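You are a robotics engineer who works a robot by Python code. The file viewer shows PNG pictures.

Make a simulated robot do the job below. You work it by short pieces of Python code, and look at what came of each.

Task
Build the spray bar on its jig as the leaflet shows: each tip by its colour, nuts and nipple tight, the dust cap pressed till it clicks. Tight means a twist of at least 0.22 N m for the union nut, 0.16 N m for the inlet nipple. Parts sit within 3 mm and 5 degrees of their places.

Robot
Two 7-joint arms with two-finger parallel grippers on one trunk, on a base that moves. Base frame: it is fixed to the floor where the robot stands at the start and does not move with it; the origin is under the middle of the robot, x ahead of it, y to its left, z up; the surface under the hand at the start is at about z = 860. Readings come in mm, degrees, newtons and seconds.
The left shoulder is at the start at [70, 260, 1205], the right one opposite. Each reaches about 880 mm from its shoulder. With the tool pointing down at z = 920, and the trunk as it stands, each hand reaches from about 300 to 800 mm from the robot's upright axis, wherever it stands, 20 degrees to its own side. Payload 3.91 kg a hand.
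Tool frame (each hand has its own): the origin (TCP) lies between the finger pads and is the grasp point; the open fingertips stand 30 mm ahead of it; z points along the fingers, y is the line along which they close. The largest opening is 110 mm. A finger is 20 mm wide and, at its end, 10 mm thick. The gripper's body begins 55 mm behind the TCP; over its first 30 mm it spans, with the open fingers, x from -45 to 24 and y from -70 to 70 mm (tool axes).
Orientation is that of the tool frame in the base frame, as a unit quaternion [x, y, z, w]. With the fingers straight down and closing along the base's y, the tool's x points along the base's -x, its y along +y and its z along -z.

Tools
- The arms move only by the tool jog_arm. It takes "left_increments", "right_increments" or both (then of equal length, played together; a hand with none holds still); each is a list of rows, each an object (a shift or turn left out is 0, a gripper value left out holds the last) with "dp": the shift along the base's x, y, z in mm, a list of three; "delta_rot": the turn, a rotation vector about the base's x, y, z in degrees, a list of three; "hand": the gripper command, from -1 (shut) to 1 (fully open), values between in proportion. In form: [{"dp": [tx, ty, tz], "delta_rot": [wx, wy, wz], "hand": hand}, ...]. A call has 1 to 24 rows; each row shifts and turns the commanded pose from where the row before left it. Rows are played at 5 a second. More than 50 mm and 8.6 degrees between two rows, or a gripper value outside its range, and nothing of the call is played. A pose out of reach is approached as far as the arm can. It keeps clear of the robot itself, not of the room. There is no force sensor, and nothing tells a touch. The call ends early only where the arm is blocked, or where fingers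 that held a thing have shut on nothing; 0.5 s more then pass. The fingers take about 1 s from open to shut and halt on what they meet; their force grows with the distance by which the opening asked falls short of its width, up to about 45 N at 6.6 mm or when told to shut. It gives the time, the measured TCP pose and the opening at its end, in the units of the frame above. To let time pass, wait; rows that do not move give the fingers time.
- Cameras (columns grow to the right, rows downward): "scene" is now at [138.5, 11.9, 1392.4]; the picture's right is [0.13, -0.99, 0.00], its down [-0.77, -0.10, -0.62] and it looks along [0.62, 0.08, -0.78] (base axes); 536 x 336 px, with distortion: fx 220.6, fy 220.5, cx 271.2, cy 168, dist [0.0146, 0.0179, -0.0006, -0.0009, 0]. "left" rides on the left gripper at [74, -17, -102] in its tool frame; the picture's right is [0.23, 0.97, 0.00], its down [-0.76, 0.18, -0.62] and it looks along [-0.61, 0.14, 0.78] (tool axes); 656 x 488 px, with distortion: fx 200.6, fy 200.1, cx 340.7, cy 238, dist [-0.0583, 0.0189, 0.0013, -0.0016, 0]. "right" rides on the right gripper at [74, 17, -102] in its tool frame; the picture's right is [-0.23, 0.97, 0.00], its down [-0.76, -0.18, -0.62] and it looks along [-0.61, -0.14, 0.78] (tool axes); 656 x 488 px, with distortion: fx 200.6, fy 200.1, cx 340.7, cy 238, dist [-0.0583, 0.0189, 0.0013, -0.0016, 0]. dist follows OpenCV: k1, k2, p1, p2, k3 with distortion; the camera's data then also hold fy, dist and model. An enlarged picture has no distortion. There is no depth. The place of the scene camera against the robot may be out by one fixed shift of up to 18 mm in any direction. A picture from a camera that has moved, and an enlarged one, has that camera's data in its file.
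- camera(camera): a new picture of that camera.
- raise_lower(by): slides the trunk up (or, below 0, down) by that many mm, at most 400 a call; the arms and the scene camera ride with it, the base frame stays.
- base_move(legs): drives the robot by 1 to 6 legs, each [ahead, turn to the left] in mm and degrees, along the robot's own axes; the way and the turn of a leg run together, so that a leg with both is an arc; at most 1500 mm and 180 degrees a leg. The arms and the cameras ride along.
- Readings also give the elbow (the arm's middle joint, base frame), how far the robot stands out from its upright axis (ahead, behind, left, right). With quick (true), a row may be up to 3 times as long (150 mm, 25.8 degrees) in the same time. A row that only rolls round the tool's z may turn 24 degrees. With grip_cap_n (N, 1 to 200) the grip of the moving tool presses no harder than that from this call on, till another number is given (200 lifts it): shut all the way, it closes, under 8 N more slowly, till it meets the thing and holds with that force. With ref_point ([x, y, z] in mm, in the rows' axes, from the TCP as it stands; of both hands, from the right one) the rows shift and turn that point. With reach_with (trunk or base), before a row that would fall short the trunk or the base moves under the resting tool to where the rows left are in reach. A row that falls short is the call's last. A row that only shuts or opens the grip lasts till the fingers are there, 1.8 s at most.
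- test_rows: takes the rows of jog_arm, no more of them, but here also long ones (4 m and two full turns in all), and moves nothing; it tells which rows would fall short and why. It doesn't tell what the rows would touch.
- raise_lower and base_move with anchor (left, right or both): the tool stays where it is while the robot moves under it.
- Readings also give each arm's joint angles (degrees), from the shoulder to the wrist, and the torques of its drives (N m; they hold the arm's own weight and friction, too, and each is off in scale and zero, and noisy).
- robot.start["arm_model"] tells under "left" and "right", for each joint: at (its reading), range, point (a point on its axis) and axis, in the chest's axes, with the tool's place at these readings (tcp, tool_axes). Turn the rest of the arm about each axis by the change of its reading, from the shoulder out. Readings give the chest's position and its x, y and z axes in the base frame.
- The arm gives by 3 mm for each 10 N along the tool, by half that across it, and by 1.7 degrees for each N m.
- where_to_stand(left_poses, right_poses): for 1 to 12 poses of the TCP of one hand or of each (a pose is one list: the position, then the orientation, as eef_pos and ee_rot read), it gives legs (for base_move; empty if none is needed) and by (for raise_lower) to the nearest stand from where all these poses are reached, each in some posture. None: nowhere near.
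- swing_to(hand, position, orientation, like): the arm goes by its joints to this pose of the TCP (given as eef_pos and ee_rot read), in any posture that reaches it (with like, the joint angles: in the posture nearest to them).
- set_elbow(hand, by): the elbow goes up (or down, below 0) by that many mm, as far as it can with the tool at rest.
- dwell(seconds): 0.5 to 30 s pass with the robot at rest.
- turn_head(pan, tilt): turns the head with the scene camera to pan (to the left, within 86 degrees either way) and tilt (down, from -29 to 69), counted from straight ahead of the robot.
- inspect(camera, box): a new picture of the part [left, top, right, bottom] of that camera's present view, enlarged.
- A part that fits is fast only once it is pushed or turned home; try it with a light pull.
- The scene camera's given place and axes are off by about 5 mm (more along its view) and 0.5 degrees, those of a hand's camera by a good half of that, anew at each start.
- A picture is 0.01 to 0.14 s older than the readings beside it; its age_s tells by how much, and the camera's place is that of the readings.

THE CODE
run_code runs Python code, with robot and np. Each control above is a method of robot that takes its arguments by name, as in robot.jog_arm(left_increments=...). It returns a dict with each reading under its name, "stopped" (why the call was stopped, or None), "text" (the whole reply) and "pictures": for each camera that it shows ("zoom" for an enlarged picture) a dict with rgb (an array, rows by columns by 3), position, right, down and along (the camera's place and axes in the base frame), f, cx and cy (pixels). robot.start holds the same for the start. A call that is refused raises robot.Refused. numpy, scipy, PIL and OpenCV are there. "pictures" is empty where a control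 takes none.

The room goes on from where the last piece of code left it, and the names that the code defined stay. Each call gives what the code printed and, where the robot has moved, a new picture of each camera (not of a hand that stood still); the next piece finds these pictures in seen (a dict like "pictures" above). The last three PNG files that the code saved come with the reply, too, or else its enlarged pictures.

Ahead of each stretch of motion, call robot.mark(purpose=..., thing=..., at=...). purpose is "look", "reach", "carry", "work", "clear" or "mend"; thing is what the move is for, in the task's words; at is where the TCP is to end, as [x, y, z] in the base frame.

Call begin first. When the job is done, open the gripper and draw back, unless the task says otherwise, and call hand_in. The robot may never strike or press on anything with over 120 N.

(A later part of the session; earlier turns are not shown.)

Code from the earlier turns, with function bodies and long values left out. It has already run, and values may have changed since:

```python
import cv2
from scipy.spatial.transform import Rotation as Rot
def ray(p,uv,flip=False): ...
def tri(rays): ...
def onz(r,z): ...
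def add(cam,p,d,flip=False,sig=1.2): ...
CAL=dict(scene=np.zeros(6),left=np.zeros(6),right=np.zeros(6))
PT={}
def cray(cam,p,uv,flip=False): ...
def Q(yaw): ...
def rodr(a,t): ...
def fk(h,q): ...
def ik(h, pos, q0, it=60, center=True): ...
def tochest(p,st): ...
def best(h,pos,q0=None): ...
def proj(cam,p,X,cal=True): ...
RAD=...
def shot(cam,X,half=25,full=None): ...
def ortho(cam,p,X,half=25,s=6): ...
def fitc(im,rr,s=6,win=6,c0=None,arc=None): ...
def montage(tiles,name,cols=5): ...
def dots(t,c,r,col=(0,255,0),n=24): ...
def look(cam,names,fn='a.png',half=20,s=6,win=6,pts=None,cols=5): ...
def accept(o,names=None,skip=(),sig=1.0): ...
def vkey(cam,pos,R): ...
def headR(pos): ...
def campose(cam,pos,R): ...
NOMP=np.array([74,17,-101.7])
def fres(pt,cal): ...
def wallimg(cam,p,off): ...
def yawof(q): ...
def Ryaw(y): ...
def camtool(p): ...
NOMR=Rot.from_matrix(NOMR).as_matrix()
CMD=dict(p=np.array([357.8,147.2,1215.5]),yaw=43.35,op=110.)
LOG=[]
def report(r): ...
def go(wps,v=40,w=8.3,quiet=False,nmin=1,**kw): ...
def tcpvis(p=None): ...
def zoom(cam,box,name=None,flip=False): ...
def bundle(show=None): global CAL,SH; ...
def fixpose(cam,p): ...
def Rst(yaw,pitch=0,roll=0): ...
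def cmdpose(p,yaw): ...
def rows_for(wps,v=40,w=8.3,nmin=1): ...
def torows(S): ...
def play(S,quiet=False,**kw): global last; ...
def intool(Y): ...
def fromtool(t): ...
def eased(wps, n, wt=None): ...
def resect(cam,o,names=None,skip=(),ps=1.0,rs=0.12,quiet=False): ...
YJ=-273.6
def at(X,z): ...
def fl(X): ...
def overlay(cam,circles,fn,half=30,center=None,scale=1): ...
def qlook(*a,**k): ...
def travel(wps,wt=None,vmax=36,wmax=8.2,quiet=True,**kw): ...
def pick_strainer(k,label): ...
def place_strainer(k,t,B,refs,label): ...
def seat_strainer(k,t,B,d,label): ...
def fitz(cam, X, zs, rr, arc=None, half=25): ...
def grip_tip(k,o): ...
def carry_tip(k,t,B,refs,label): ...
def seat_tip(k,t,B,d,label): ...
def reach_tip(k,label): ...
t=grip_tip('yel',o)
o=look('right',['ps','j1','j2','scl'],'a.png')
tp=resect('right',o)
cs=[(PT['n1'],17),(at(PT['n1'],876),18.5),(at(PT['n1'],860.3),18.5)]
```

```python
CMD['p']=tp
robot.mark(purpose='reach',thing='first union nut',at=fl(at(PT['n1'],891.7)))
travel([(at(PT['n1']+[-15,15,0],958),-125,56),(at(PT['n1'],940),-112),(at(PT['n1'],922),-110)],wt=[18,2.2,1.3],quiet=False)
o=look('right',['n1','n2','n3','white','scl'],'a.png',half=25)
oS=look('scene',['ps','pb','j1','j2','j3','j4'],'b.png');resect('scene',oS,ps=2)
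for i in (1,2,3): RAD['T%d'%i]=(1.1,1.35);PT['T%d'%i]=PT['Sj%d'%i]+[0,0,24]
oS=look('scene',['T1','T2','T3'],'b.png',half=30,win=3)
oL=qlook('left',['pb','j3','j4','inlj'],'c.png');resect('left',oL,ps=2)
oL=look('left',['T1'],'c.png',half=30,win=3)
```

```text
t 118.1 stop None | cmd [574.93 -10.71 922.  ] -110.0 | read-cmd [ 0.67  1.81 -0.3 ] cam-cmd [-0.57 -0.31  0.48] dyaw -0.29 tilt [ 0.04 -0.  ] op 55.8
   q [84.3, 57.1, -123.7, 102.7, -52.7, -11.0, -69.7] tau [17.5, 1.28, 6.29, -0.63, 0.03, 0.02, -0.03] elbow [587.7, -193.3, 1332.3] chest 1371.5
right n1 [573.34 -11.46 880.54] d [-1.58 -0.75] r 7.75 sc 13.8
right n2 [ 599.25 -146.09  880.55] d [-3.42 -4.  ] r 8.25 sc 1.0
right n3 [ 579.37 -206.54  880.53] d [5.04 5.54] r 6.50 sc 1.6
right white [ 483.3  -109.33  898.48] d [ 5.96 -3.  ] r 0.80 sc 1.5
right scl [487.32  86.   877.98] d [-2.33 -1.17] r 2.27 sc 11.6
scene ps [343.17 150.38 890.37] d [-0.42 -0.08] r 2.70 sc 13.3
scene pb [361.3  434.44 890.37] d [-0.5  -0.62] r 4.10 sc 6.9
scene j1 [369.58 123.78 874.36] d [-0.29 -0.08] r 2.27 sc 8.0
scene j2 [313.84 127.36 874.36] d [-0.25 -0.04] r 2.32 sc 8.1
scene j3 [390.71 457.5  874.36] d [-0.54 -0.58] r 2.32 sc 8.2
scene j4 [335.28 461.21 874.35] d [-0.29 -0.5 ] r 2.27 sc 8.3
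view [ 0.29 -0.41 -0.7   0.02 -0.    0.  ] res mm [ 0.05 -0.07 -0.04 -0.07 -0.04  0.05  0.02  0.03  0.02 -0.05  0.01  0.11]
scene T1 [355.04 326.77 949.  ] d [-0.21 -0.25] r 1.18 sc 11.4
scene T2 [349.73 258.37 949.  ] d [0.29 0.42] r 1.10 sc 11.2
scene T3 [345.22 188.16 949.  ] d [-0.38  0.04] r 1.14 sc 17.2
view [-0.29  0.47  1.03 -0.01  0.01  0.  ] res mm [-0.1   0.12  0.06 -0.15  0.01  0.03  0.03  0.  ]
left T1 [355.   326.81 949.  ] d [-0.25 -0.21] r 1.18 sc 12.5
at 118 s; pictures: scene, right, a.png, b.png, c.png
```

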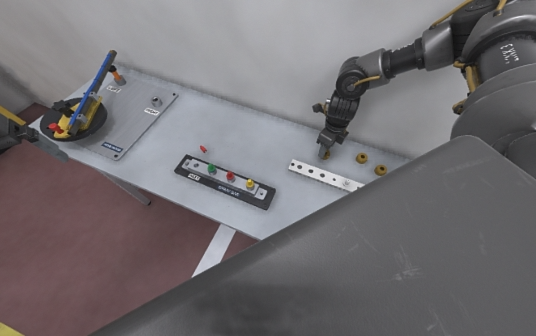

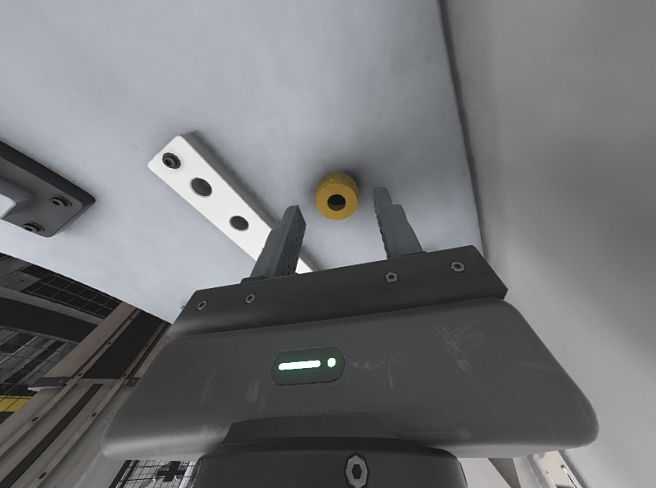

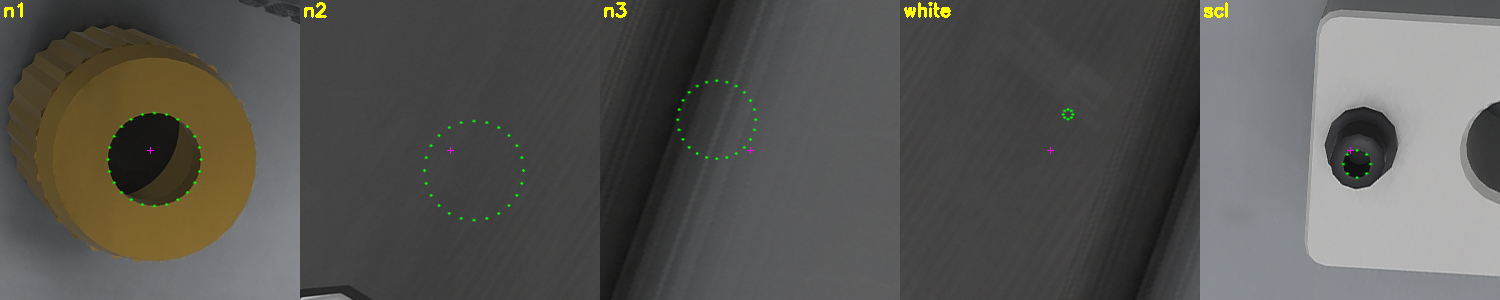

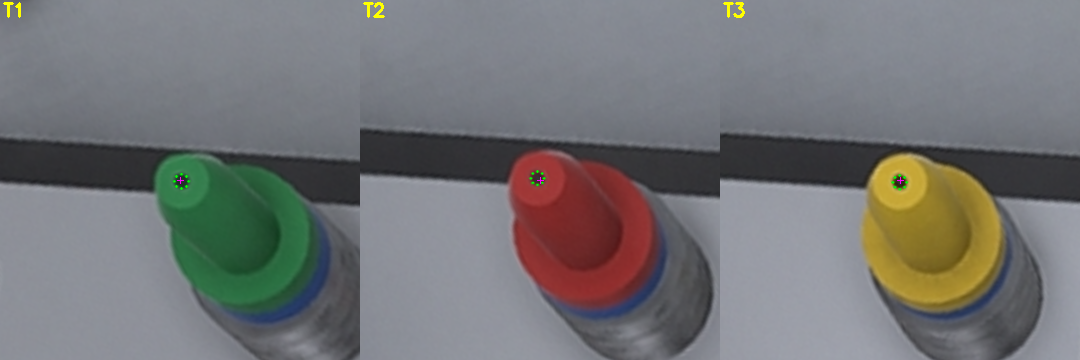

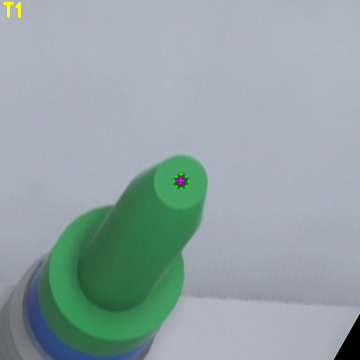

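```python
for i in (1,2,3): PT['T%d'%i]=oS['T%d'%i]['Y']
def grip_nut(k,o):
    d=o[k]['Y']-PT[k];d[2]=0;assert np.linalg.norm(d)<3.5
    CMD['p']=CMD['p']-d
    go([(at(PT[k],897),None,48)],v=9,quiet=True)
    o=look('right',[k],'a.png',half=25,win=3);d=o[k]['Y']-PT[k];d[2]=0;assert np.linalg.norm(d)<2
    CMD['p']=CMD['p']-d
    go([(at(PT[k],892.2),)],quiet=True)
    go([(None,None,0),(None,)],quiet=True,grip_cap_n=25);print(last['right_opening']);assert 33<last['right_opening']<39
    o=look('right',[k],'a.png',half=25,win=3);t=intool(o[k]['Y']);print(t);return t
def carry_nut(k,t,i,yaw,refs,label):
    B=PT['B%dj'%i]
    robot.mark(purpose='carry',thing=label,at=fl(at(B,950)))
    u=B-CMD['p'];u[2]=0;L=np.linalg.norm(u);u/=L;y0=CMD['yaw'];dy=yaw-y0
    travel([(at(CMD['p'],912),y0+.05*dy),(at(CMD['p']+u*35,960),y0+.22*dy),(at(B-u*110,1000),y0+.68*dy),(at(B-u*8,997),y0+.96*dy),(at(B,985),yaw)],wt=[.07,.17,.46,.28,.06],vmax=40,quiet=False)
    o=look('right',[k]+refs,'a.png',half=25,win=4,pts={k:fromtool(t)});t2=intool(o[k]['Y']);print(t2);assert np.linalg.norm(t2-t)<1
    return o
t=grip_nut('n1',o)
o=carry_nut('n1',t,1,5,['inlj','T2','T3','pb','j3','j4'],'first union nut over the green tip')
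```

```text
right n1 [575.34 -10.5  880.54] d [0.42 0.21] r 7.67 sc 14.4
36.2
right n1 [574.34 -11.54 880.54] d [-0.58 -0.83] r 7.67 sc 14.8
[-0.98 -0.26 11.66]
t 124.9 stop None | cmd [354.67 327.43 985.  ] 5.0 | read-cmd [0.43 1.27 0.6 ] cam-cmd [-0.47  0.84 -0.34] dyaw -0.15 tilt [-0.49 -0.03] op 36.2
   q [92.1, -0.1, -121.3, 82.6, -58.7, 6.3, -143.9] tau [24.0, 0.39, 7.02, -2.26, 0.12, -0.16, -0.02] elbow [448.2, 144.9, 1368.4] chest 1370.7
right n1 [355.59 327.3  973.34] d [-0.08  0.04] r 7.71 sc 9.4
right inlj [358.44 391.36 902.66] d [-0.46 -0.79] r 9.20 sc 10.7
right T2 [349.07 258.16 949.  ] d [-0.67 -0.21] r 1.23 sc 13.5
right T3 [344.97 188.58 949.  ] d [-0.25  0.42] r 1.27 sc 19.3
right pb [361.39 434.48 890.37] d [-0.42 -0.58] r 4.31 sc 9.4
right j3 [390.87 457.67 874.36] d [-0.38 -0.42] r 2.32 sc 9.5
right j4 [334.98 460.79 874.35] d [-0.58 -0.92] r 2.32 sc 9.1
[-0.9  -0.21 11.66]
at 125 s; pictures: scene, right, a.png
```

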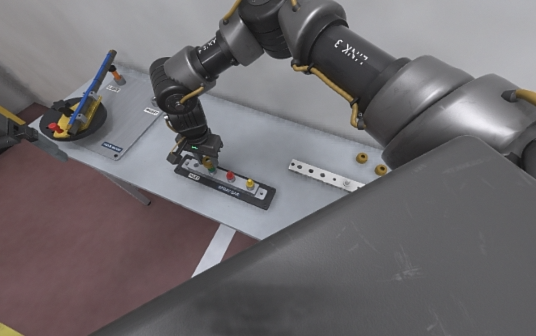

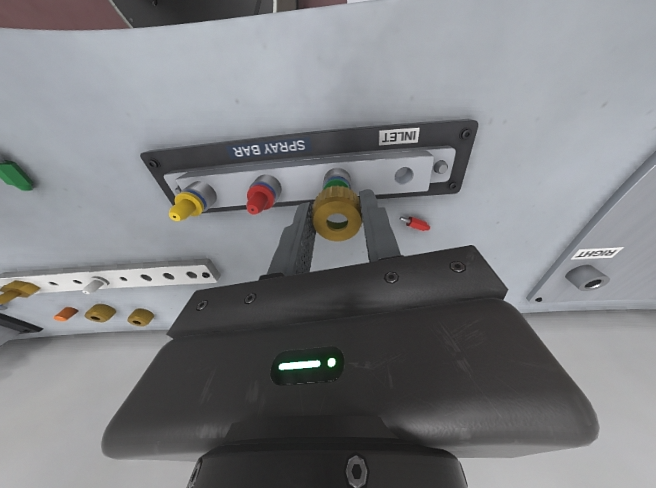

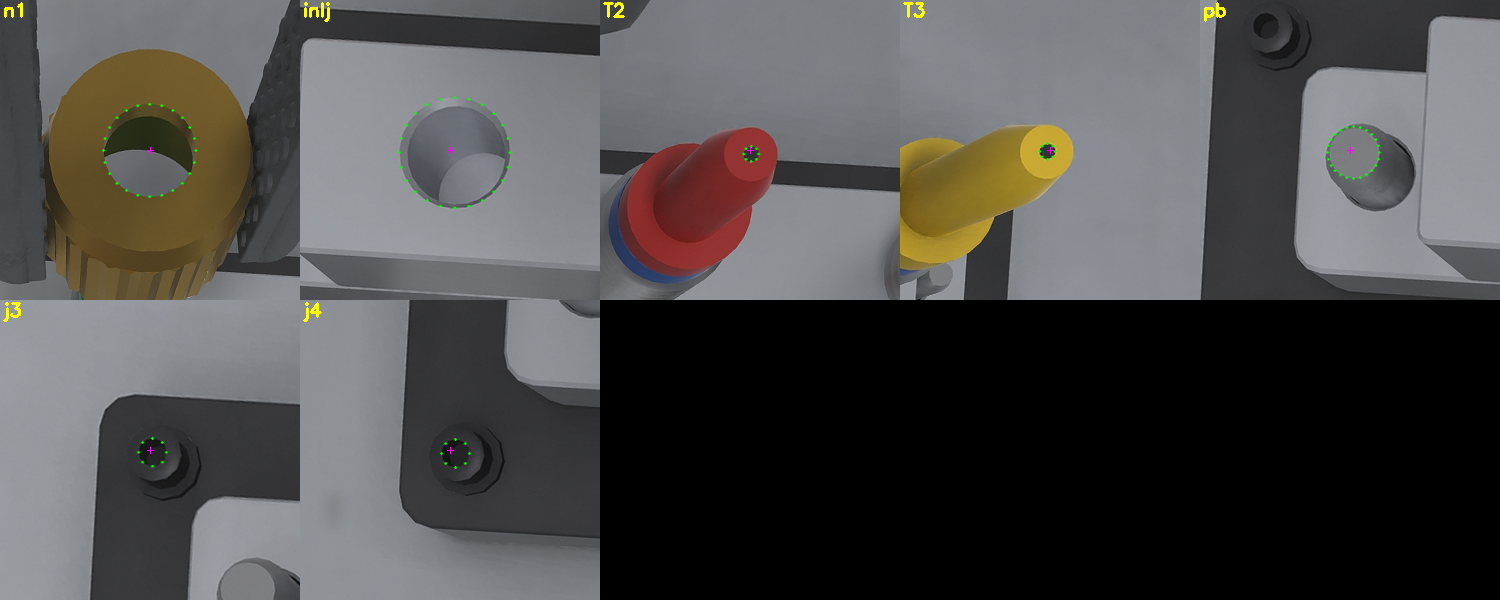

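```python
def refs_ok(o,thr=5.5): return [k for k in o if o[k].get('sc',9)>thr]
def look(cam,names,fn='a.png',half=20,s=6,win=6,pts=None,cols=5):
    full=robot.camera(camera=cam)['pictures'][cam];out={};tiles=[]
    for k in names:
        X=np.array(pts[k] if pts and k in pts else PT[k],float)
        p=shot(cam,X,half,full)
        if p is None: continue
        im=ortho(cam,p,X,half,s);n=im.shape[0]
        b,sc=fitc(im,RAD[k],s,win)
        Y=X+[-(b[1]-(n-1)/2)/s,-(b[0]-(n-1)/2)/s,0]
        t=im.copy();dots(t,b[:2],b[2],n=24 if b[2]>20 else 8);cv2.drawMarker(t,(n//2,n//2),(255,0,255),cv2.MARKER_CROSS,7)
        cv2.putText(t,k,(3,16),0,.6,(255,255,0),2);tiles.append(t)
        out[k]=dict(cam=cam,p=p,uv=proj(cam,p,Y)[0],Y=Y,r=b[2]/s,im=im,X=X,sc=sc,tile=t)
        print(cam,k,Y,'d',(Y-X)[:2],'r %.2f sc %.1f'%(b[2]/s,sc))
    if fn: montage(tiles,fn,cols)
    return out
JREF=['ps','pb','j1','j2','j3','j4']
def locate(cam,extra=(),quiet=True):
    o=qlook(cam,JREF+list(extra),None,win=4,half=16)
    ks=refs_ok(o,6.2)
    if not ks: print(cam,'no refs');return None
    if cam=='right': print('refs',ks,end=' ')
    return resect(cam,o,ks,ps=2,quiet=quiet)
def part3d(k,X,cams=('right','scene','left'),fn='b.png',half=25,thr=3.5):
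    rs=[];tl=[]
    for c in cams:
        o=qlook(c,[k],None,half=half,win=3,pts={k:X})
        if k in o:
            tl.append(o[k]['tile']);print('  ',c,o[k]['Y']-X,'r %.2f sc %.1f'%(o[k]['r'],o[k]['sc']))
            if o[k]['sc']>thr: rs.append(cray(c,o[k]['p'],o[k]['uv']))
    montage(tl,fn)
    if len(rs)>1:
        Y,e=tri(rs);print('   3d',Y,np.array(e));return Y
tp=locate('right',['inlj','T2','T3','scl']);locate('scene');locate('left',['inlj'])
RAD['nut']=(7.6,7.9)
Y=part3d('nut',fromtool(t)+tp-CMD['p'])
print(intool(Y-(tp-CMD['p'])))
```

```text
refs ['ps', 'pb', 'j2', 'j3', 'j4', 'inlj', 'T2', 'T3', 'scl'] tcp-cmd [0.63 0.26 0.38] dyaw -0.15 tilt [-0.39  0.09]
   right [-0.12  0.04  0.  ] r 7.68 sc 9.2
   scene [0.12 0.21 0.  ] r 7.72 sc 6.6
   left [0.   0.38 0.  ] r 7.64 sc 11.1
   3d [356.42 327.67 973.59] [0.19 0.11 0.15]
[-1.11 -0.12 11.79]
at 125 s; pictures: b.png
```

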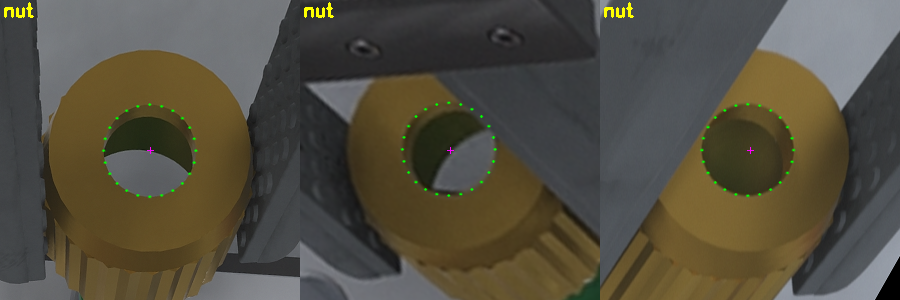

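```python
CMD['p']=tp;t=np.array([-1.05,-0.1,11.8]);AX=np.array([354.75,327.35])
def tcp_for(ax,ztop,yaw,t): return np.r_[ax,ztop]-Ryaw(yaw).apply(t)
def state(k='nut',extra=('inlj','T2','T3'),fn='b.png',cams=('right','scene','left')):
    tp=locate('right',extra);locate('scene');locate('left',['inlj'] if 'inlj' in extra else [])
    off=np.zeros(3) if tp is None else tp-CMD['p']
    return part3d(k,fromtool(t)+off,fn=fn,cams=cams)
go([(tcp_for(AX,969,5,t),),(tcp_for(AX,946,5,t),),(tcp_for(AX,938,5,t),)],v=[5,6,3])
Y=state()
```

```text
t 126.7 stop None | cmd [353.7  327.36 949.8 ] 5.0 | read-cmd [0.1  1.34 1.1 ] cam-cmd [-0.63  0.87  0.87] dyaw -0.23 tilt [-0.5  -0.16] op 36.2
   q [88.3, -1.5, -123.3, 78.6, -56.7, 4.9, -145.6] tau [23.3, 0.5, 6.07, -2.55, 0.55, -0.47, -0.11] elbow [442.1, 150.1, 1340.8] chest 1370.7
refs ['pb', 'j2', 'j3', 'j4', 'inlj', 'T2', 'T3'] tcp-cmd [-0.56  0.13  1.06] dyaw -0.20 tilt [-0.06 -0.14]
   right [-0.12 -0.12  0.  ] r 7.72 sc 7.8
   scene [0.29 0.21 0.  ] r 7.60 sc 4.9
   left [0.29 0.12 0.  ] r 7.72 sc 6.5
   3d [354.33 327.51 939.12] [0.31 0.16 0.19]
at 127 s; pictures: scene, right, b.png
```

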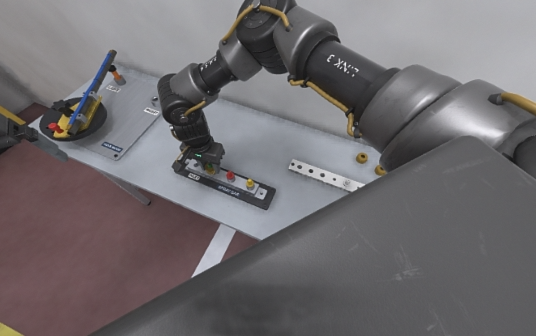

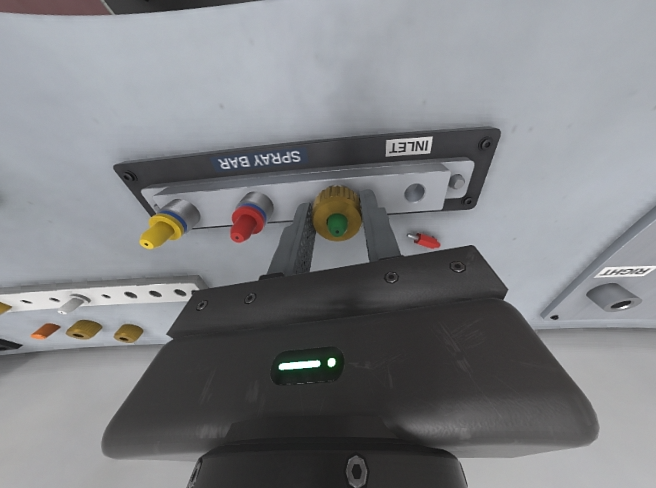

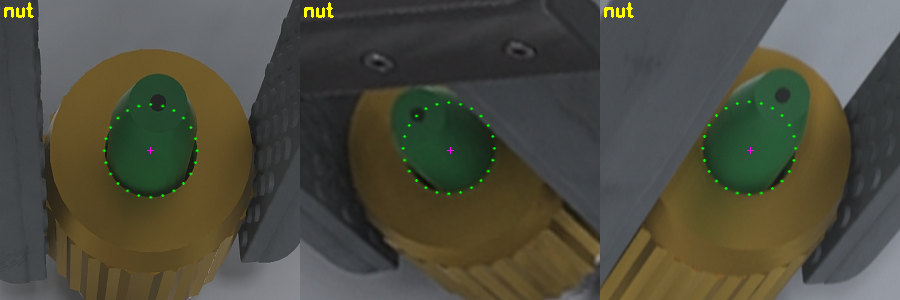

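```python
def screw(dyaw,dz,w=8.2,quiet=False,**kw):
    n=int(np.ceil(abs(dyaw)/w));z0=fromtool(t)[2];y0=CMD['yaw']
    S=[np.r_[CMD['p'],y0,CMD['op'],0,0]]+[np.r_[tcp_for(AX,z0+dz*(i+1)/n,y0-dyaw*(i+1)/n,t),y0-dyaw*(i+1)/n,CMD['op'],0,0] for i in range(n)]
    return play(np.array(S),quiet,**kw)
def knurl():
    # unrolled strip of the part's side, in the tool's frame
    p=zoom('right',[285,165,395,247]);a=np.radians(np.arange(-55,55,.25));z=np.arange(t[2]+2,t[2]+22,.25)
    P=np.stack([t[0]+18.2*np.cos(a)[None]+0*z[:,None],t[1]+18.2*np.sin(a)[None]+0*z[:,None],z[:,None]+0*a[None]],-1)
    uv=proj('right',p,fromtool(P.reshape(-1,3)),cal=False) if False else None
    q=(P.reshape(-1,3)-NOMP)@NOMR-CAL['right'][:3];q=Rot.from_rotvec(-np.radians(CAL['right'][3:])).apply(q)
    uv=(q[:,:2]/q[:,2:]*p['f']+[p['cx'],p['cy']]).reshape(len(z),len(a),2).astype(np.float32)
    return cv2.remap(p['rgb'],uv[...,0],uv[...,1],cv2.INTER_LINEAR)
K=[knurl()]
robot.mark(purpose='work',thing='screw the first union nut tight',at=fl(at(PT['B1j'],944)))
screw(82,-1.5);Y=state();K.append(knurl());montage(K,'c.png',1)
```

```text
t 129.2 stop None | cmd [354.61 328.4  948.3 ] -77.0 | read-cmd [-0.41  1.4   1.2 ] cam-cmd [-0.74  0.64  2.1 ] dyaw 0.26 tilt [-0.26  0.15] op 36.2
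   q [80.3, 2.0, -107.4, 74.9, -70.2, -4.8, -72.5] tau [21.94, -1.05, 6.58, -1.04, 0.05, 0.04, -0.02] elbow [452.0, 132.1, 1298.1] chest 1370.7
refs ['pb', 'inlj'] tcp-cmd [-0.28  0.73  2.35] dyaw -0.00 tilt [-0.    0.01]
   right [-0.17  0.08  0.  ] r 7.68 sc 6.0
   scene [3.08 2.42 0.  ] r 7.60 sc 2.8
   left [-0.17 -0.21  0.  ] r 7.68 sc 5.7
   3d [354.33 327.95 938.73] [0.11 0.11]
at 129 s; pictures: scene, right, b.png, c.png
```

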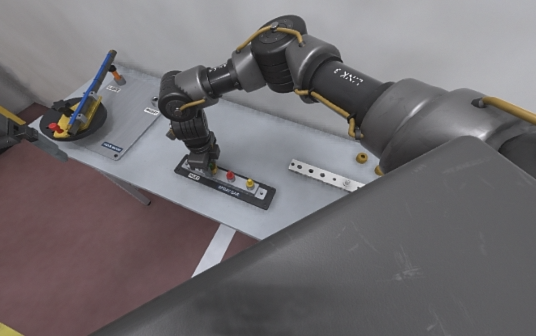

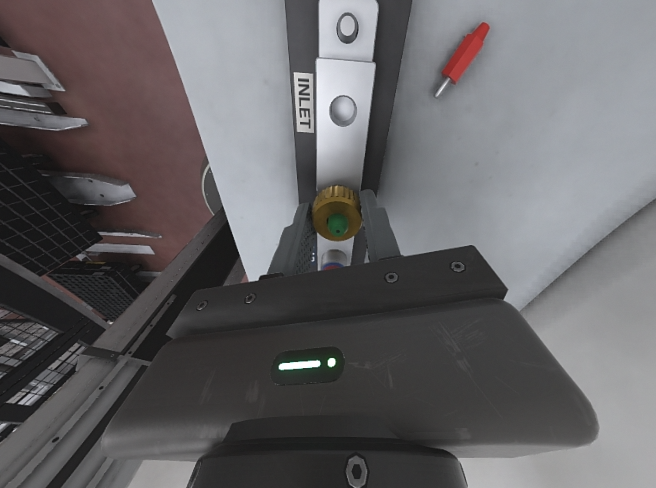

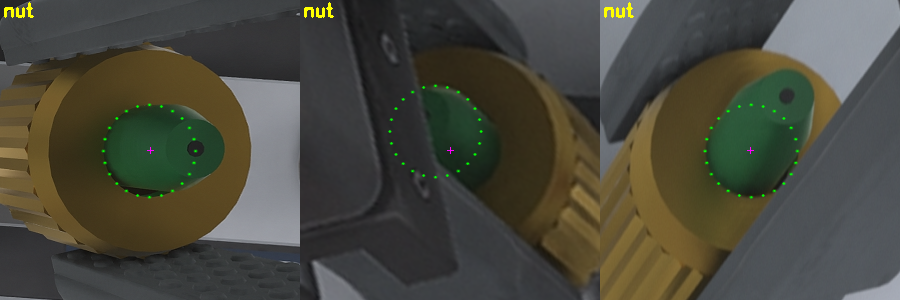

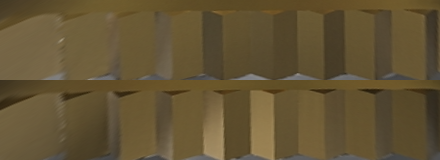

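```python
for j in range(3):
    screw(74,-0.45);Y=state();K.append(knurl())
    if abs(last['right_joint torques'][6]+0.05)>0.2: break
montage(K,'c.png',1)
```

```text
t 131.7 stop None | cmd [355.72 327.77 947.85] -151.0 | read-cmd [-0.72  0.93  1.85] cam-cmd [-0.8   0.78  2.5 ] dyaw -0.23 tilt [0.26 0.32] op 36.2
   q [79.6, 2.2, -106.2, 74.9, -71.3, -6.0, 1.6] tau [22.54, -3.13, 7.47, 0.28, 0.07, 0.34, -0.03] elbow [452.2, 130.9, 1293.0] chest 1371.2
refs ['pb', 'j1', 'j3', 'j4', 'inlj', 'T3'] tcp-cmd [-0.01  1.08  1.29] dyaw -0.21 tilt [0.3  0.01]
   right [0.   0.12 0.  ] r 7.72 sc 5.8
   scene [ 0.29 -0.62  0.  ] r 7.72 sc 5.6
   left [ 0.5  -1.17  0.  ] r 7.90 sc 3.3
   3d [354.94 328.16 937.34] [0.43 0.43]
t 134.1 stop None | cmd [355.42 326.54 947.4 ] -225.0 | read-cmd [-1.52  0.56  2.4 ] cam-cmd [-2.5   1.58  1.75] dyaw -0.10 tilt [ 0.57 -0.23] op 36.2
   q [79.1, 2.0, -105.3, 74.5, -72.5, -6.7, 75.2] tau [23.26, -3.09, 7.78, 0.15, 0.7, 0.25, 0.0] elbow [449.3, 131.8, 1291.4] chest 1370.3
refs ['j3', 'T2'] tcp-cmd [-0.13 -0.07  2.1 ] dyaw -0.24 tilt [ 0.04 -0.08]
   right [0.17 0.   0.  ] r 7.68 sc 6.1
   scene [-2.25 -3.25  0.  ] r 7.60 sc 1.9
   left [-0.42  0.29  0.  ] r 7.68 sc 7.7
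   3d [354.6  327.44 937.3 ] [0.09 0.09]
t 136.4 stop None | cmd [354.15 326.48 946.95] -299.0 | read-cmd [-0.75  0.92  1.35] cam-cmd [-1.13  0.92  2.37] dyaw 0.10 tilt [-0.24 -0.27] op 36.2
   q [77.6, 2.4, -102.4, 73.6, -74.3, -7.9, 147.5] tau [23.68, -3.13, 8.6, -0.78, 0.78, -0.18, -0.06] elbow [448.7, 127.1, 1281.0] chest 1370.5
refs ['T2'] tcp-cmd [ 0.63 -0.05  0.31] dyaw 0.00 tilt [ 0. -0.]
   right [ 0.12 -0.08  0.  ] r 7.77 sc 7.4
   scene [ 0.96 -2.5   0.  ] r 7.85 sc 1.3
   left [ 1.08 -1.29  0.  ] r 7.89 sc 2.0
at 136 s; pictures: scene, right, b.png, c.png
```

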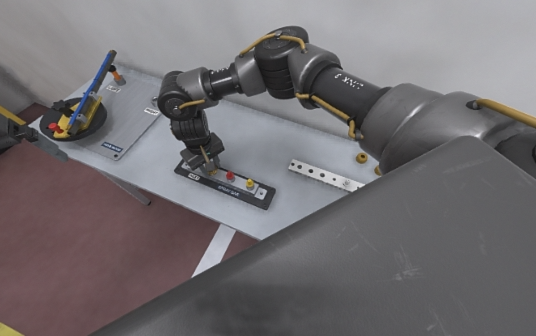

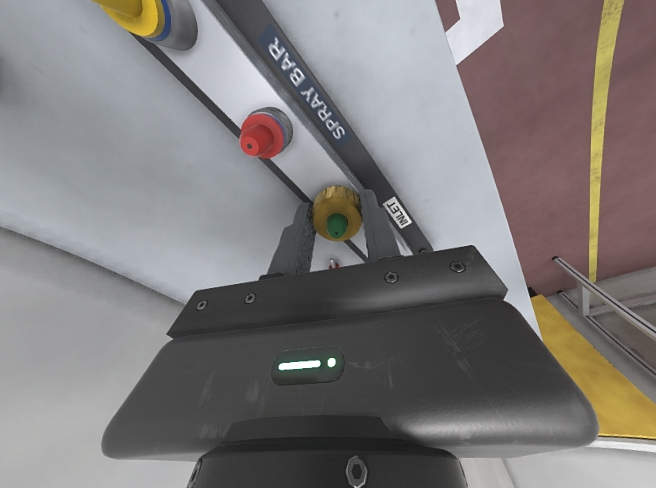

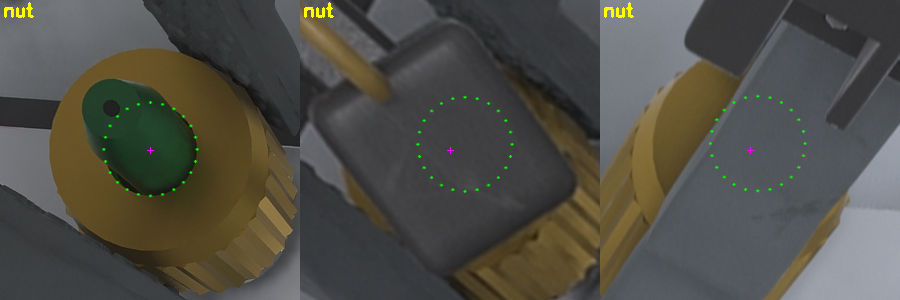

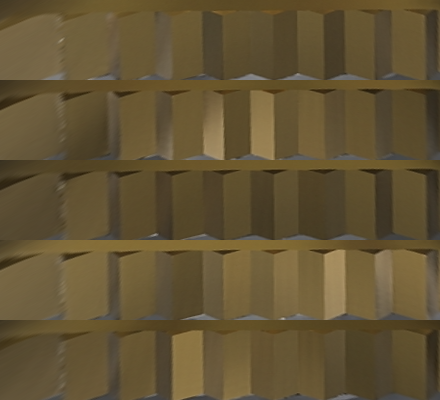

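```python
def protr(k='T1'):
    o=qlook('right',[k],None,half=25,win=4,pts={k:fromtool(np.r_[t[:2],CMD['p'][2]-949]) });n=qlook('right',['nuto'],None,half=25,win=3,pts=dict(nuto=fromtool(t)))
    P=cray('right',o[k]['p'],o[k]['uv'])[0];a=o[k]['Y']-P;b=n['nuto']['Y']-P
    h=abs(b[2])-np.linalg.norm(b[:2])*abs(a[2])/np.linalg.norm(a[:2])
    print('   tip stands out %.2f'%h,'nut in tool',intool(n['nuto']['Y']),'r %.2f'%n['nuto']['r']);return n['nuto']['tile']
RAD['nuto']=(16.5,17.3)
def rewind(yaw,op=47,cap=12,dz=0):
    global t
    go([(np.r_[AX,CMD['p'][2]+dz],None,op),(None,)],quiet=True)
    go([(None,yaw)],w=23.5,quiet=True)
    go([(None,None,0)],quiet=True,grip_cap_n=cap);print('op',last['right_opening'],'j7',last['right_joint angles'][6])
protr()
rewind(8)
t=np.array([0,0,CMD['p'][2]-937.0]);protr();K=[knurl()]
for j in range(4):
    screw(76,-0.45);tl=protr();K.append(knurl())
    if abs(last['right_joint torques'][6]+0.05)>0.15: break
montage(K,'c.png',1)
```

```text
tip stands out 12.45 nut in tool [-1.47 -0.87 11.8 ] r 16.88
op 37.3 j7 -144.6
   tip stands out 12.34 nut in tool [1.08 0.07 9.95] r 16.58
t 144.2 stop None | cmd [354.75 327.35 946.5 ] -68.0 | read-cmd [-0.95  0.95  1.4 ] cam-cmd [-0.76  1.57  1.97] dyaw -0.33 tilt [-0.02  0.26] op 37.3
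   q [84.0, 0.7, -115.0, 77.0, -64.1, -0.6, -76.9] tau [23.99, -2.74, 8.24, -0.86, 0.3, 0.37, 0.02] elbow [449.5, 141.7, 1316.7] chest 1369.6
   tip stands out 11.83 nut in tool [1.22 0.09 9.95] r 16.62
t 147.0 stop None | cmd [354.75 327.35 946.05] -144.0 | read-cmd [-0.85  1.05  1.75] cam-cmd [-1.9   0.98  2.28] dyaw -0.12 tilt [0.09 0.07] op 36.9
   q [78.6, 2.2, -104.6, 74.1, -72.6, -7.0, -6.4] tau [24.45, -2.64, 8.25, 0.28, 0.08, 0.15, -0.1] elbow [449.0, 130.0, 1286.4] chest 1370.8
   tip stands out 11.51 nut in tool [1.3  0.12 9.95] r 16.54
t 149.4 stop None | cmd [354.75 327.35 945.6 ] -220.0 | read-cmd [-0.95  0.95  2.3 ] cam-cmd [-1.89  1.61  2.36] dyaw 0.02 tilt [ 0.03 -0.12] op 36.6
   q [78.9, 2.1, -105.0, 74.1, -72.3, -6.6, 69.7] tau [25.41, -1.23, 8.45, -1.12, 0.19, -0.38, 0.01] elbow [450.9, 131.5, 1291.1] chest 1371.1
   tip stands out 12.27 nut in tool [1.96 0.26 9.95] r 16.50
t 151.8 stop None | cmd [354.75 327.35 945.15] -296.0 | read-cmd [-1.15  1.05  2.45] cam-cmd [-1.58  2.06  2.7 ] dyaw -0.17 tilt [ 0.04 -0.28] op 36.6
   q [77.4, 2.3, -102.0, 73.3, -74.7, -8.5, 144.7] tau [25.47, -2.65, 9.56, 0.33, 0.37, 0.27, -0.05] elbow [451.9, 127.7, 1281.3] chest 1370.6
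   tip stands out 13.80 nut in tool [2.03 0.26 9.95] r 16.50
at 152 s; pictures: scene, c.png
```

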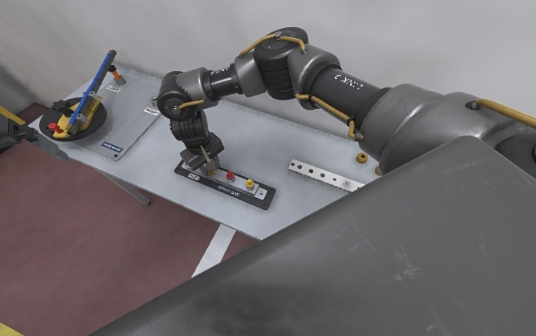

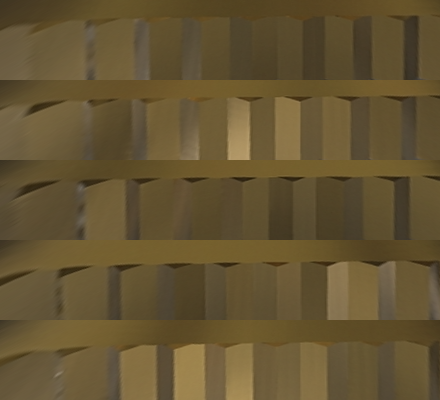

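```python
CMD['p'][2]=948.4;RAD['nuto']=(16.2,17.4)
def screw(dyaw,dz,w=15,quiet=False,**kw):
    # one row that sinks (and recentres), then rows that only roll
    y0=CMD['yaw'];z0=fromtool(t)[2];a=min(8,dyaw)
    p=tcp_for(AX,z0+dz,y0-dyaw/2,t)
    wps=[(p,y0-a)]+([(p,y0-dyaw)] if dyaw>a else [])
    return go(wps,w=[8.2,w][:len(wps)],quiet=quiet,**kw)
rewind(8,dz=-3.5)
t=np.array([0,0,CMD['p'][2]-934.8]);Y=state();protr();K=[knurl()]
for j in range(5):
    screw(61,-0.45);tl=protr();K.append(knurl())
    if abs(last['right_joint torques'][6]+0.05)>0.15: break
montage(K,'c.png',1)
```

```text
op 37.1 j7 -144.8
refs ['pb', 'j2', 'j3', 'j4', 'inlj', 'T2', 'T3'] tcp-cmd [-0.57  0.15  0.27] dyaw -0.22 tilt [0.01 0.07]
   right [ 0.25 -0.25  0.  ] r 7.72 sc 7.1
   scene [0.58 0.71 0.  ] r 7.72 sc 4.4
   left [ 0.79 -0.33  0.  ] r 7.81 sc 5.8
   3d [354.17 327.54 936.01] [0.38 0.23 0.19]
   tip stands out 14.33 nut in tool [ 0.06 -0.12 10.1 ] r 16.95
t 158.8 stop None | cmd [354.75 327.35 944.45] -53.0 | read-cmd [-2.15  0.95  0.35] cam-cmd [-1.76  0.97 -0.37] dyaw 0.06 tilt [-0.08  0.07] op 37.2
   q [84.8, -0.2, -117.8, 76.6, -61.7, 1.1, -91.4] tau [23.81, -1.41, 7.03, -2.36, 0.05, -0.25, 0.05] elbow [447.4, 144.6, 1322.7] chest 1369.2
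   tip stands out 13.96 nut in tool [-0.28 -0.32 10.1 ] r 16.95
t 160.3 stop None | cmd [354.75 327.35 944.  ] -114.0 | read-cmd [-1.85  0.95  0.6 ] cam-cmd [-1.1   0.83  0.27] dyaw -0.28 tilt [0.21 0.25] op 36.7
   q [78.7, 2.1, -105.6, 74.1, -71.5, -6.8, -36.0] tau [23.87, -1.03, 7.24, -0.69, 0.13, -0.27, -0.06] elbow [450.2, 130.0, 1286.3] chest 1369.2
   tip stands out 13.35 nut in tool [-0.16 -0.25 10.1 ] r 16.95
t 161.6 stop None | cmd [354.75 327.35 943.55] -175.0 | read-cmd [ 0.55  1.55 -0.55] cam-cmd [-1.35  1.44 -1.03] dyaw -0.29 tilt [0.36 0.01] op 36.8
   q [78.6, 2.0, -105.4, 73.7, -71.8, -6.9, 24.7] tau [23.37, -1.83, 7.96, -0.12, 0.17, -0.08, -0.04] elbow [447.3, 129.8, 1289.8] chest 1369.1
   tip stands out 13.37 nut in tool [-0.68 -0.39 10.1 ] r 16.99
t 163.4 stop None | cmd [354.75 327.35 943.1 ] -236.0 | read-cmd [ 0.05  1.15 -0.5 ] cam-cmd [-2.39  1.38 -0.41] dyaw -0.11 tilt [ 0.18 -0.26] op 36.8
   q [78.3, 1.9, -105.0, 73.4, -72.2, -7.0, 85.3] tau [24.18, -1.93, 6.91, -0.15, -0.02, 0.01, -0.14] elbow [448.8, 129.9, 1287.3] chest 1369.2
   tip stands out 14.68 nut in tool [-0.61 -0.36 10.1 ] r 16.95
t 164.7 stop None | cmd [354.75 327.35 942.65] -297.0 | read-cmd [-1.45  1.35  0.05] cam-cmd [-1.63 -0.08  0.4 ] dyaw -0.23 tilt [-0.09 -0.36] op 36.8
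   q [76.9, 2.2, -102.2, 72.4, -74.3, -8.4, 145.0] tau [23.7, -1.98, 7.37, -0.75, 0.01, -0.09, -0.07] elbow [449.2, 126.7, 1279.4] chest 1368.8
   tip stands out 15.64 nut in tool [-0.67 -0.4  10.1 ] r 16.99
at 165 s; pictures: scene, right, b.png, c.png
```

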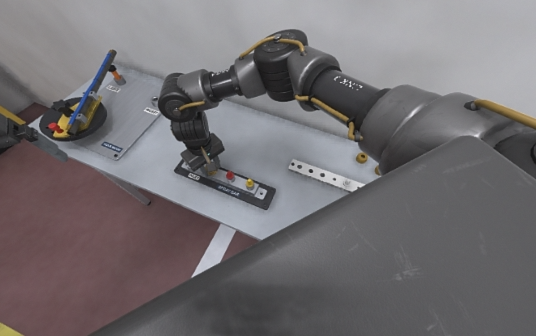

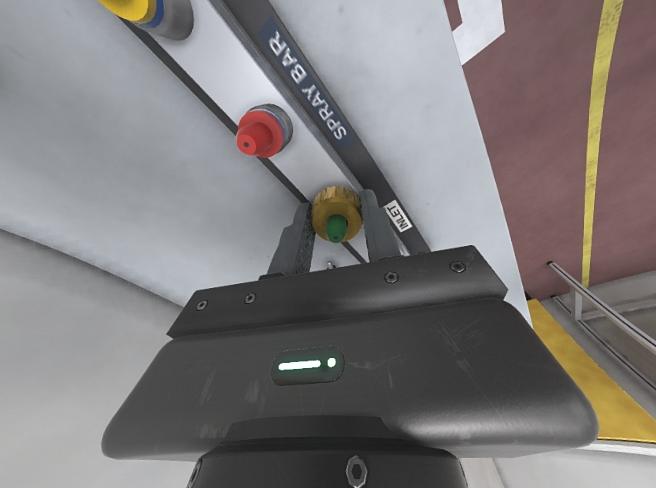

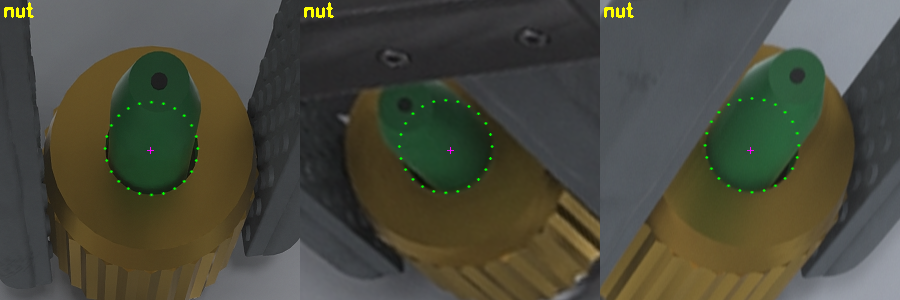

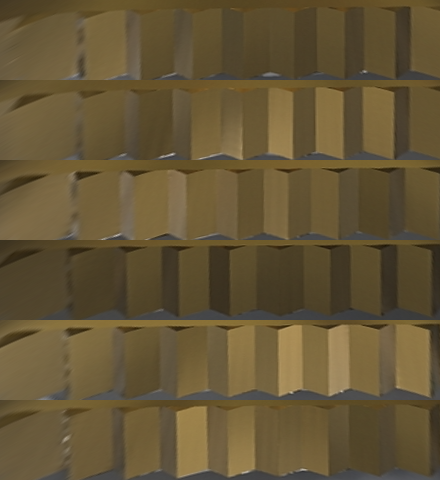

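```python
PITCH=2.1
def screw(dyaw,w=20,quiet=False,dz=None,**kw):
    n=int(np.ceil(abs(dyaw)/w-1e-6));y0=CMD['yaw'];z0=fromtool(t)[2];dz=-PITCH*dyaw/360 if dz is None else dz
    S=[np.r_[CMD['p'],y0,CMD['op'],0,0]]
    for i in range(n):
        y=y0-dyaw*(i+1)/n;p=tcp_for(AX,z0+dz*(i+1)/n,y,t)
        if np.linalg.norm(p-S[-1][:3])<0.33: p=S[-1][:3]
        S.append(np.r_[p,y,CMD['op'],0,0])
    return play(np.array(S),quiet,**kw)
AX=np.array([354.9,327.3])
rewind(25,dz=0.3,cap=15)
t=np.array([0,0,CMD['p'][2]-934.0]);Y=state();protr();K=[knurl()]
screw(240);protr();K.append(knurl())
montage(K,'c.png',1)
```

```text
op 37.5 j7 -159.9
refs ['ps', 'pb', 'j2', 'j3', 'j4', 'inlj', 'T2', 'T3'] tcp-cmd [-0.1   0.49  0.06] dyaw -0.00 tilt [0.01 0.16]
   right [-0.83 -0.5   0.  ] r 7.68 sc 7.1
   scene [-0.42 -0.04  0.  ] r 7.77 sc 5.3
   left [-0.25 -0.29  0.  ] r 7.89 sc 3.3
   3d [353.64 327.15 935.1 ] [0.31 0.3 ]
   tip stands out 15.85 nut in tool [0.76 0.35 8.95] r 16.87
t 173.2 stop None | cmd [354.9  327.3  941.55] -215.0 | read-cmd [ 0.1   0.4  -0.15] cam-cmd [-1.44  0.25  0.7 ] dyaw 0.02 tilt [ 0.25 -0.23] op 36.7
   q [77.8, 1.9, -104.6, 73.0, -72.5, -7.4, 63.7] tau [23.74, -3.97, 7.96, -0.3, 0.74, 0.1, -0.01] elbow [448.3, 129.0, 1285.7] chest 1369.5
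   tip stands out 15.39 nut in tool [-0.23 -0.25  8.95] r 16.87
at 173 s; pictures: scene, right, b.png, c.png
```

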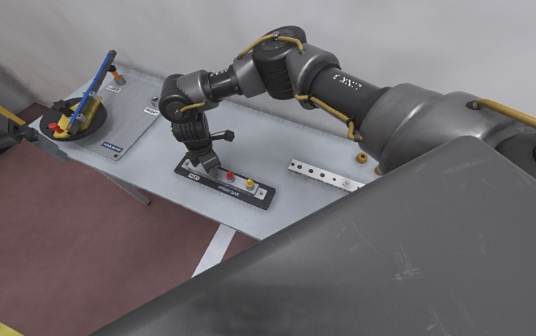

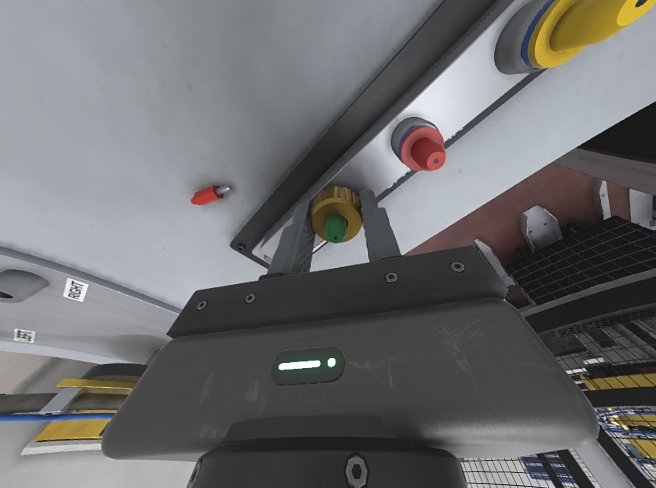

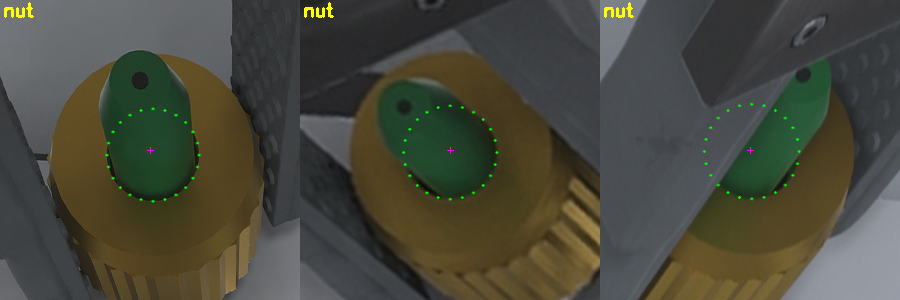

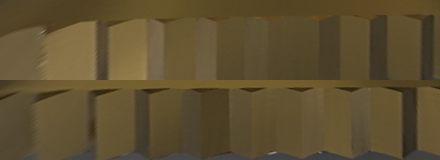

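```python
AX=np.array([354.6,327.3])
for j in range(4):
    screw(26,w=13);protr();K.append(knurl())
    if abs(last['right_joint torques'][6]+0.05)>0.15: break
montage(K,'c.png',1)
```

```text
t 174.0 stop None | cmd [354.6 327.3 941.4] -241.0 | read-cmd [-1.7  2.  -0.7] cam-cmd [-2.63  1.75 -0.17] dyaw -0.02 tilt [ 0.19 -0.24] op 37.1
   q [77.8, 1.8, -104.3, 72.9, -72.7, -7.4, 89.7] tau [23.49, -1.58, 6.95, -1.08, -0.11, -0.24, 0.05] elbow [448.8, 127.9, 1281.6] chest 1368.6
   tip stands out 15.87 nut in tool [ 1.34 -0.35  8.95] r 16.87
t 175.0 stop None | cmd [354.6 327.3 941.4] -267.0 | read-cmd [-0.1  0.5  0.2] cam-cmd [-1.61  1.38 -0.23] dyaw 0.21 tilt [ 0.2  -0.37] op 37.6
   q [77.9, 1.9, -104.5, 73.1, -72.6, -7.4, 115.8] tau [23.57, -2.43, 8.01, 0.36, 0.03, 0.45, 0.1] elbow [447.1, 126.8, 1284.6] chest 1368.9
   tip stands out 16.28 nut in tool [ 0.06 -0.33  8.95] r 16.91
at 175 s; pictures: scene, right, c.png
```

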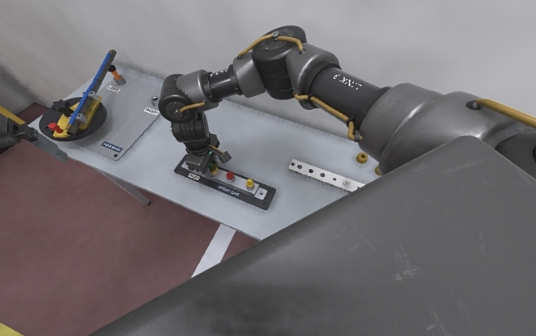

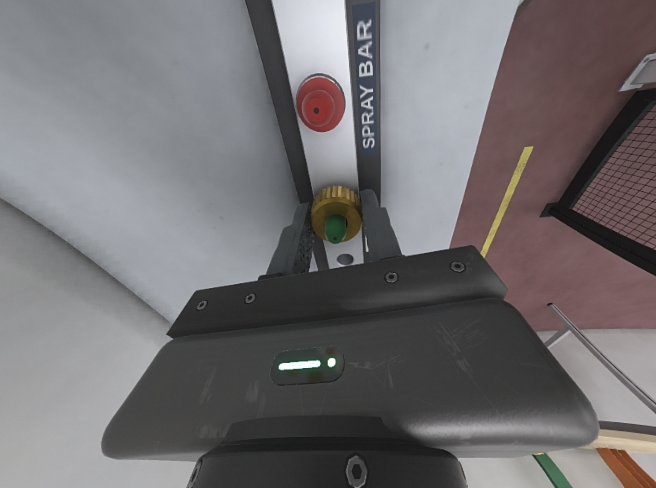

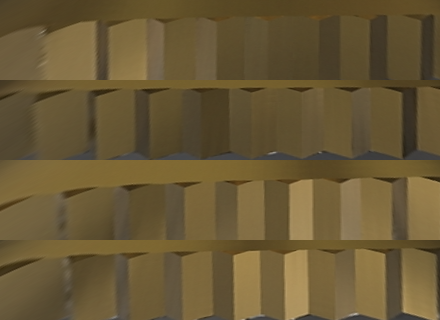

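```python
base7=np.mean([l['right_joint torques'][6] for e,l in LOG[:70]]);print('baseline',base7,np.std([l['right_joint torques'][6] for e,l in LOG[:70]]))
go([(None,None,0)],quiet=True,grip_cap_n=200);print(last['right_opening'],last['right_joint torques'][6]);K=[knurl()]
for j in range(6):
    screw(6,quiet=True);K.append(knurl());tq=last['right_joint torques'][6]-base7
    print(CMD['yaw'],'j7',last['right_joint angles'][6],'tq %.2f'%tq,'op',last['right_opening'],'lag %.2f'%((yawof(last['right_ee_rot'])-CMD['yaw']+180)%360-180))
    if tq>0.36: break
protr();montage(K,'c.png',1)
```

```text
baseline -0.05900000000000001 0.044115109170700884
37.0 -0.07
-273.0 j7 120.8 tq 0.13 op 36.2 lag 0.24
-279.0 j7 126.3 tq 0.73 op 36.1 lag 1.30
   tip stands out 16.39 nut in tool [ 0.58 -0.34  8.95] r 16.95
at 176 s; pictures: scene, right, c.png
```

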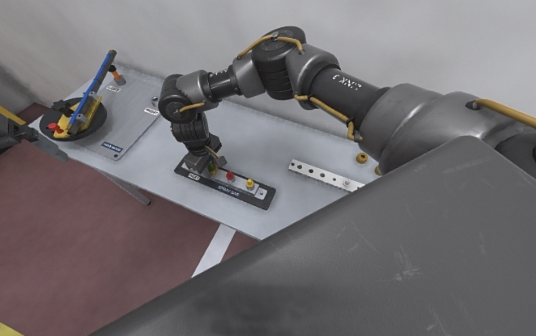

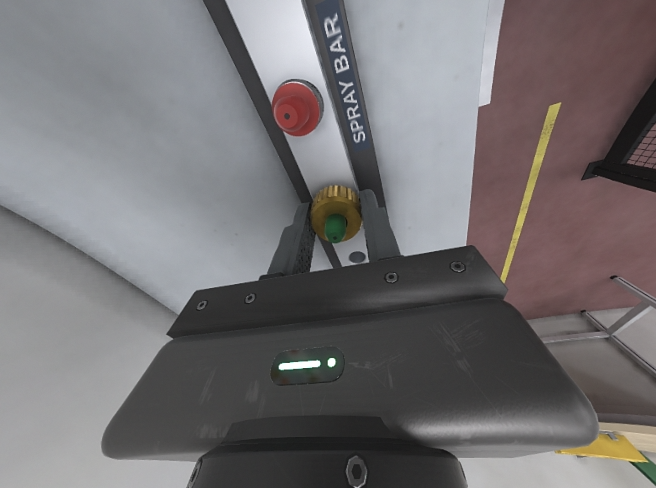

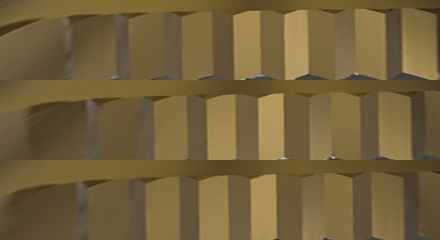

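```python
def release(label,op=52,z=992):
    robot.mark(purpose='clear',thing=label,at=fl(at(CMD['p'],z)))
    go([(None,None,op)],quiet=True)
def reach_nut(k,label,yaw=-110,zup=990):
    robot.mark(purpose='reach',thing=label,at=fl(at(PT[k],892.2)))
    y0=CMD['yaw']
    travel([(at(CMD['p'],zup),y0+4,56),(at(PT[k]+[-15,20,0],962),yaw-15,56),(at(PT[k],940),yaw-2),(at(PT[k],922),yaw)],wt=[3,(yaw-y0-19)/8,2,1.3],vmax=40,quiet=False)
    return look('right',[k],'a.png',half=25,win=4)
release('first union nut')
o=reach_nut('n2','second union nut',yaw=-95)
locate('scene');locate('left',['inlj'])
Y=part3d('nuto',at(PT['B1j'],932.3),cams=('scene','left'),half=30)
oS=look('scene',['T1','T2','T3','inlj'],'c.png',half=25,win=3)
```

```text
t 183.7 stop None | cmd [ 602.67 -142.09  922.  ] -95.0 | read-cmd [-1.47  1.59  0.2 ] cam-cmd [-1.76 -0.26 -0.7 ] dyaw -0.11 tilt [-0.03  0.25] op 56.1
   q [83.7, 75.9, -124.7, 103.2, -49.9, -10.0, -103.6] tau [11.6, 1.08, 6.33, -0.3, -0.08, -0.1, -0.04] elbow [557.3, -312.1, 1340.7] chest 1370.3
right n2 [ 602.42 -143.67  880.55] d [-0.25 -1.58] r 7.75 sc 14.8
   scene [0.21 0.29 0.  ] r 16.91 sc 8.3
   left [ 0.12 -0.25  0.  ] r 16.99 sc 9.4
   3d [354.57 327.4  932.81] [0.12 0.13]
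scene T1 [355.29 327.68 949.  ] d [0.25 0.92] r 1.18 sc 11.1
scene T2 [349.57 258.57 949.  ] d [-0.17  0.21] r 1.14 sc 11.0
scene T3 [345.26 188.5  949.  ] d [0.04 0.33] r 1.14 sc 17.2
scene inlj [359.1  392.23 902.66] d [0.21 0.08] r 9.20 sc 8.9
at 184 s; pictures: scene, right, a.png, b.png, c.png
```

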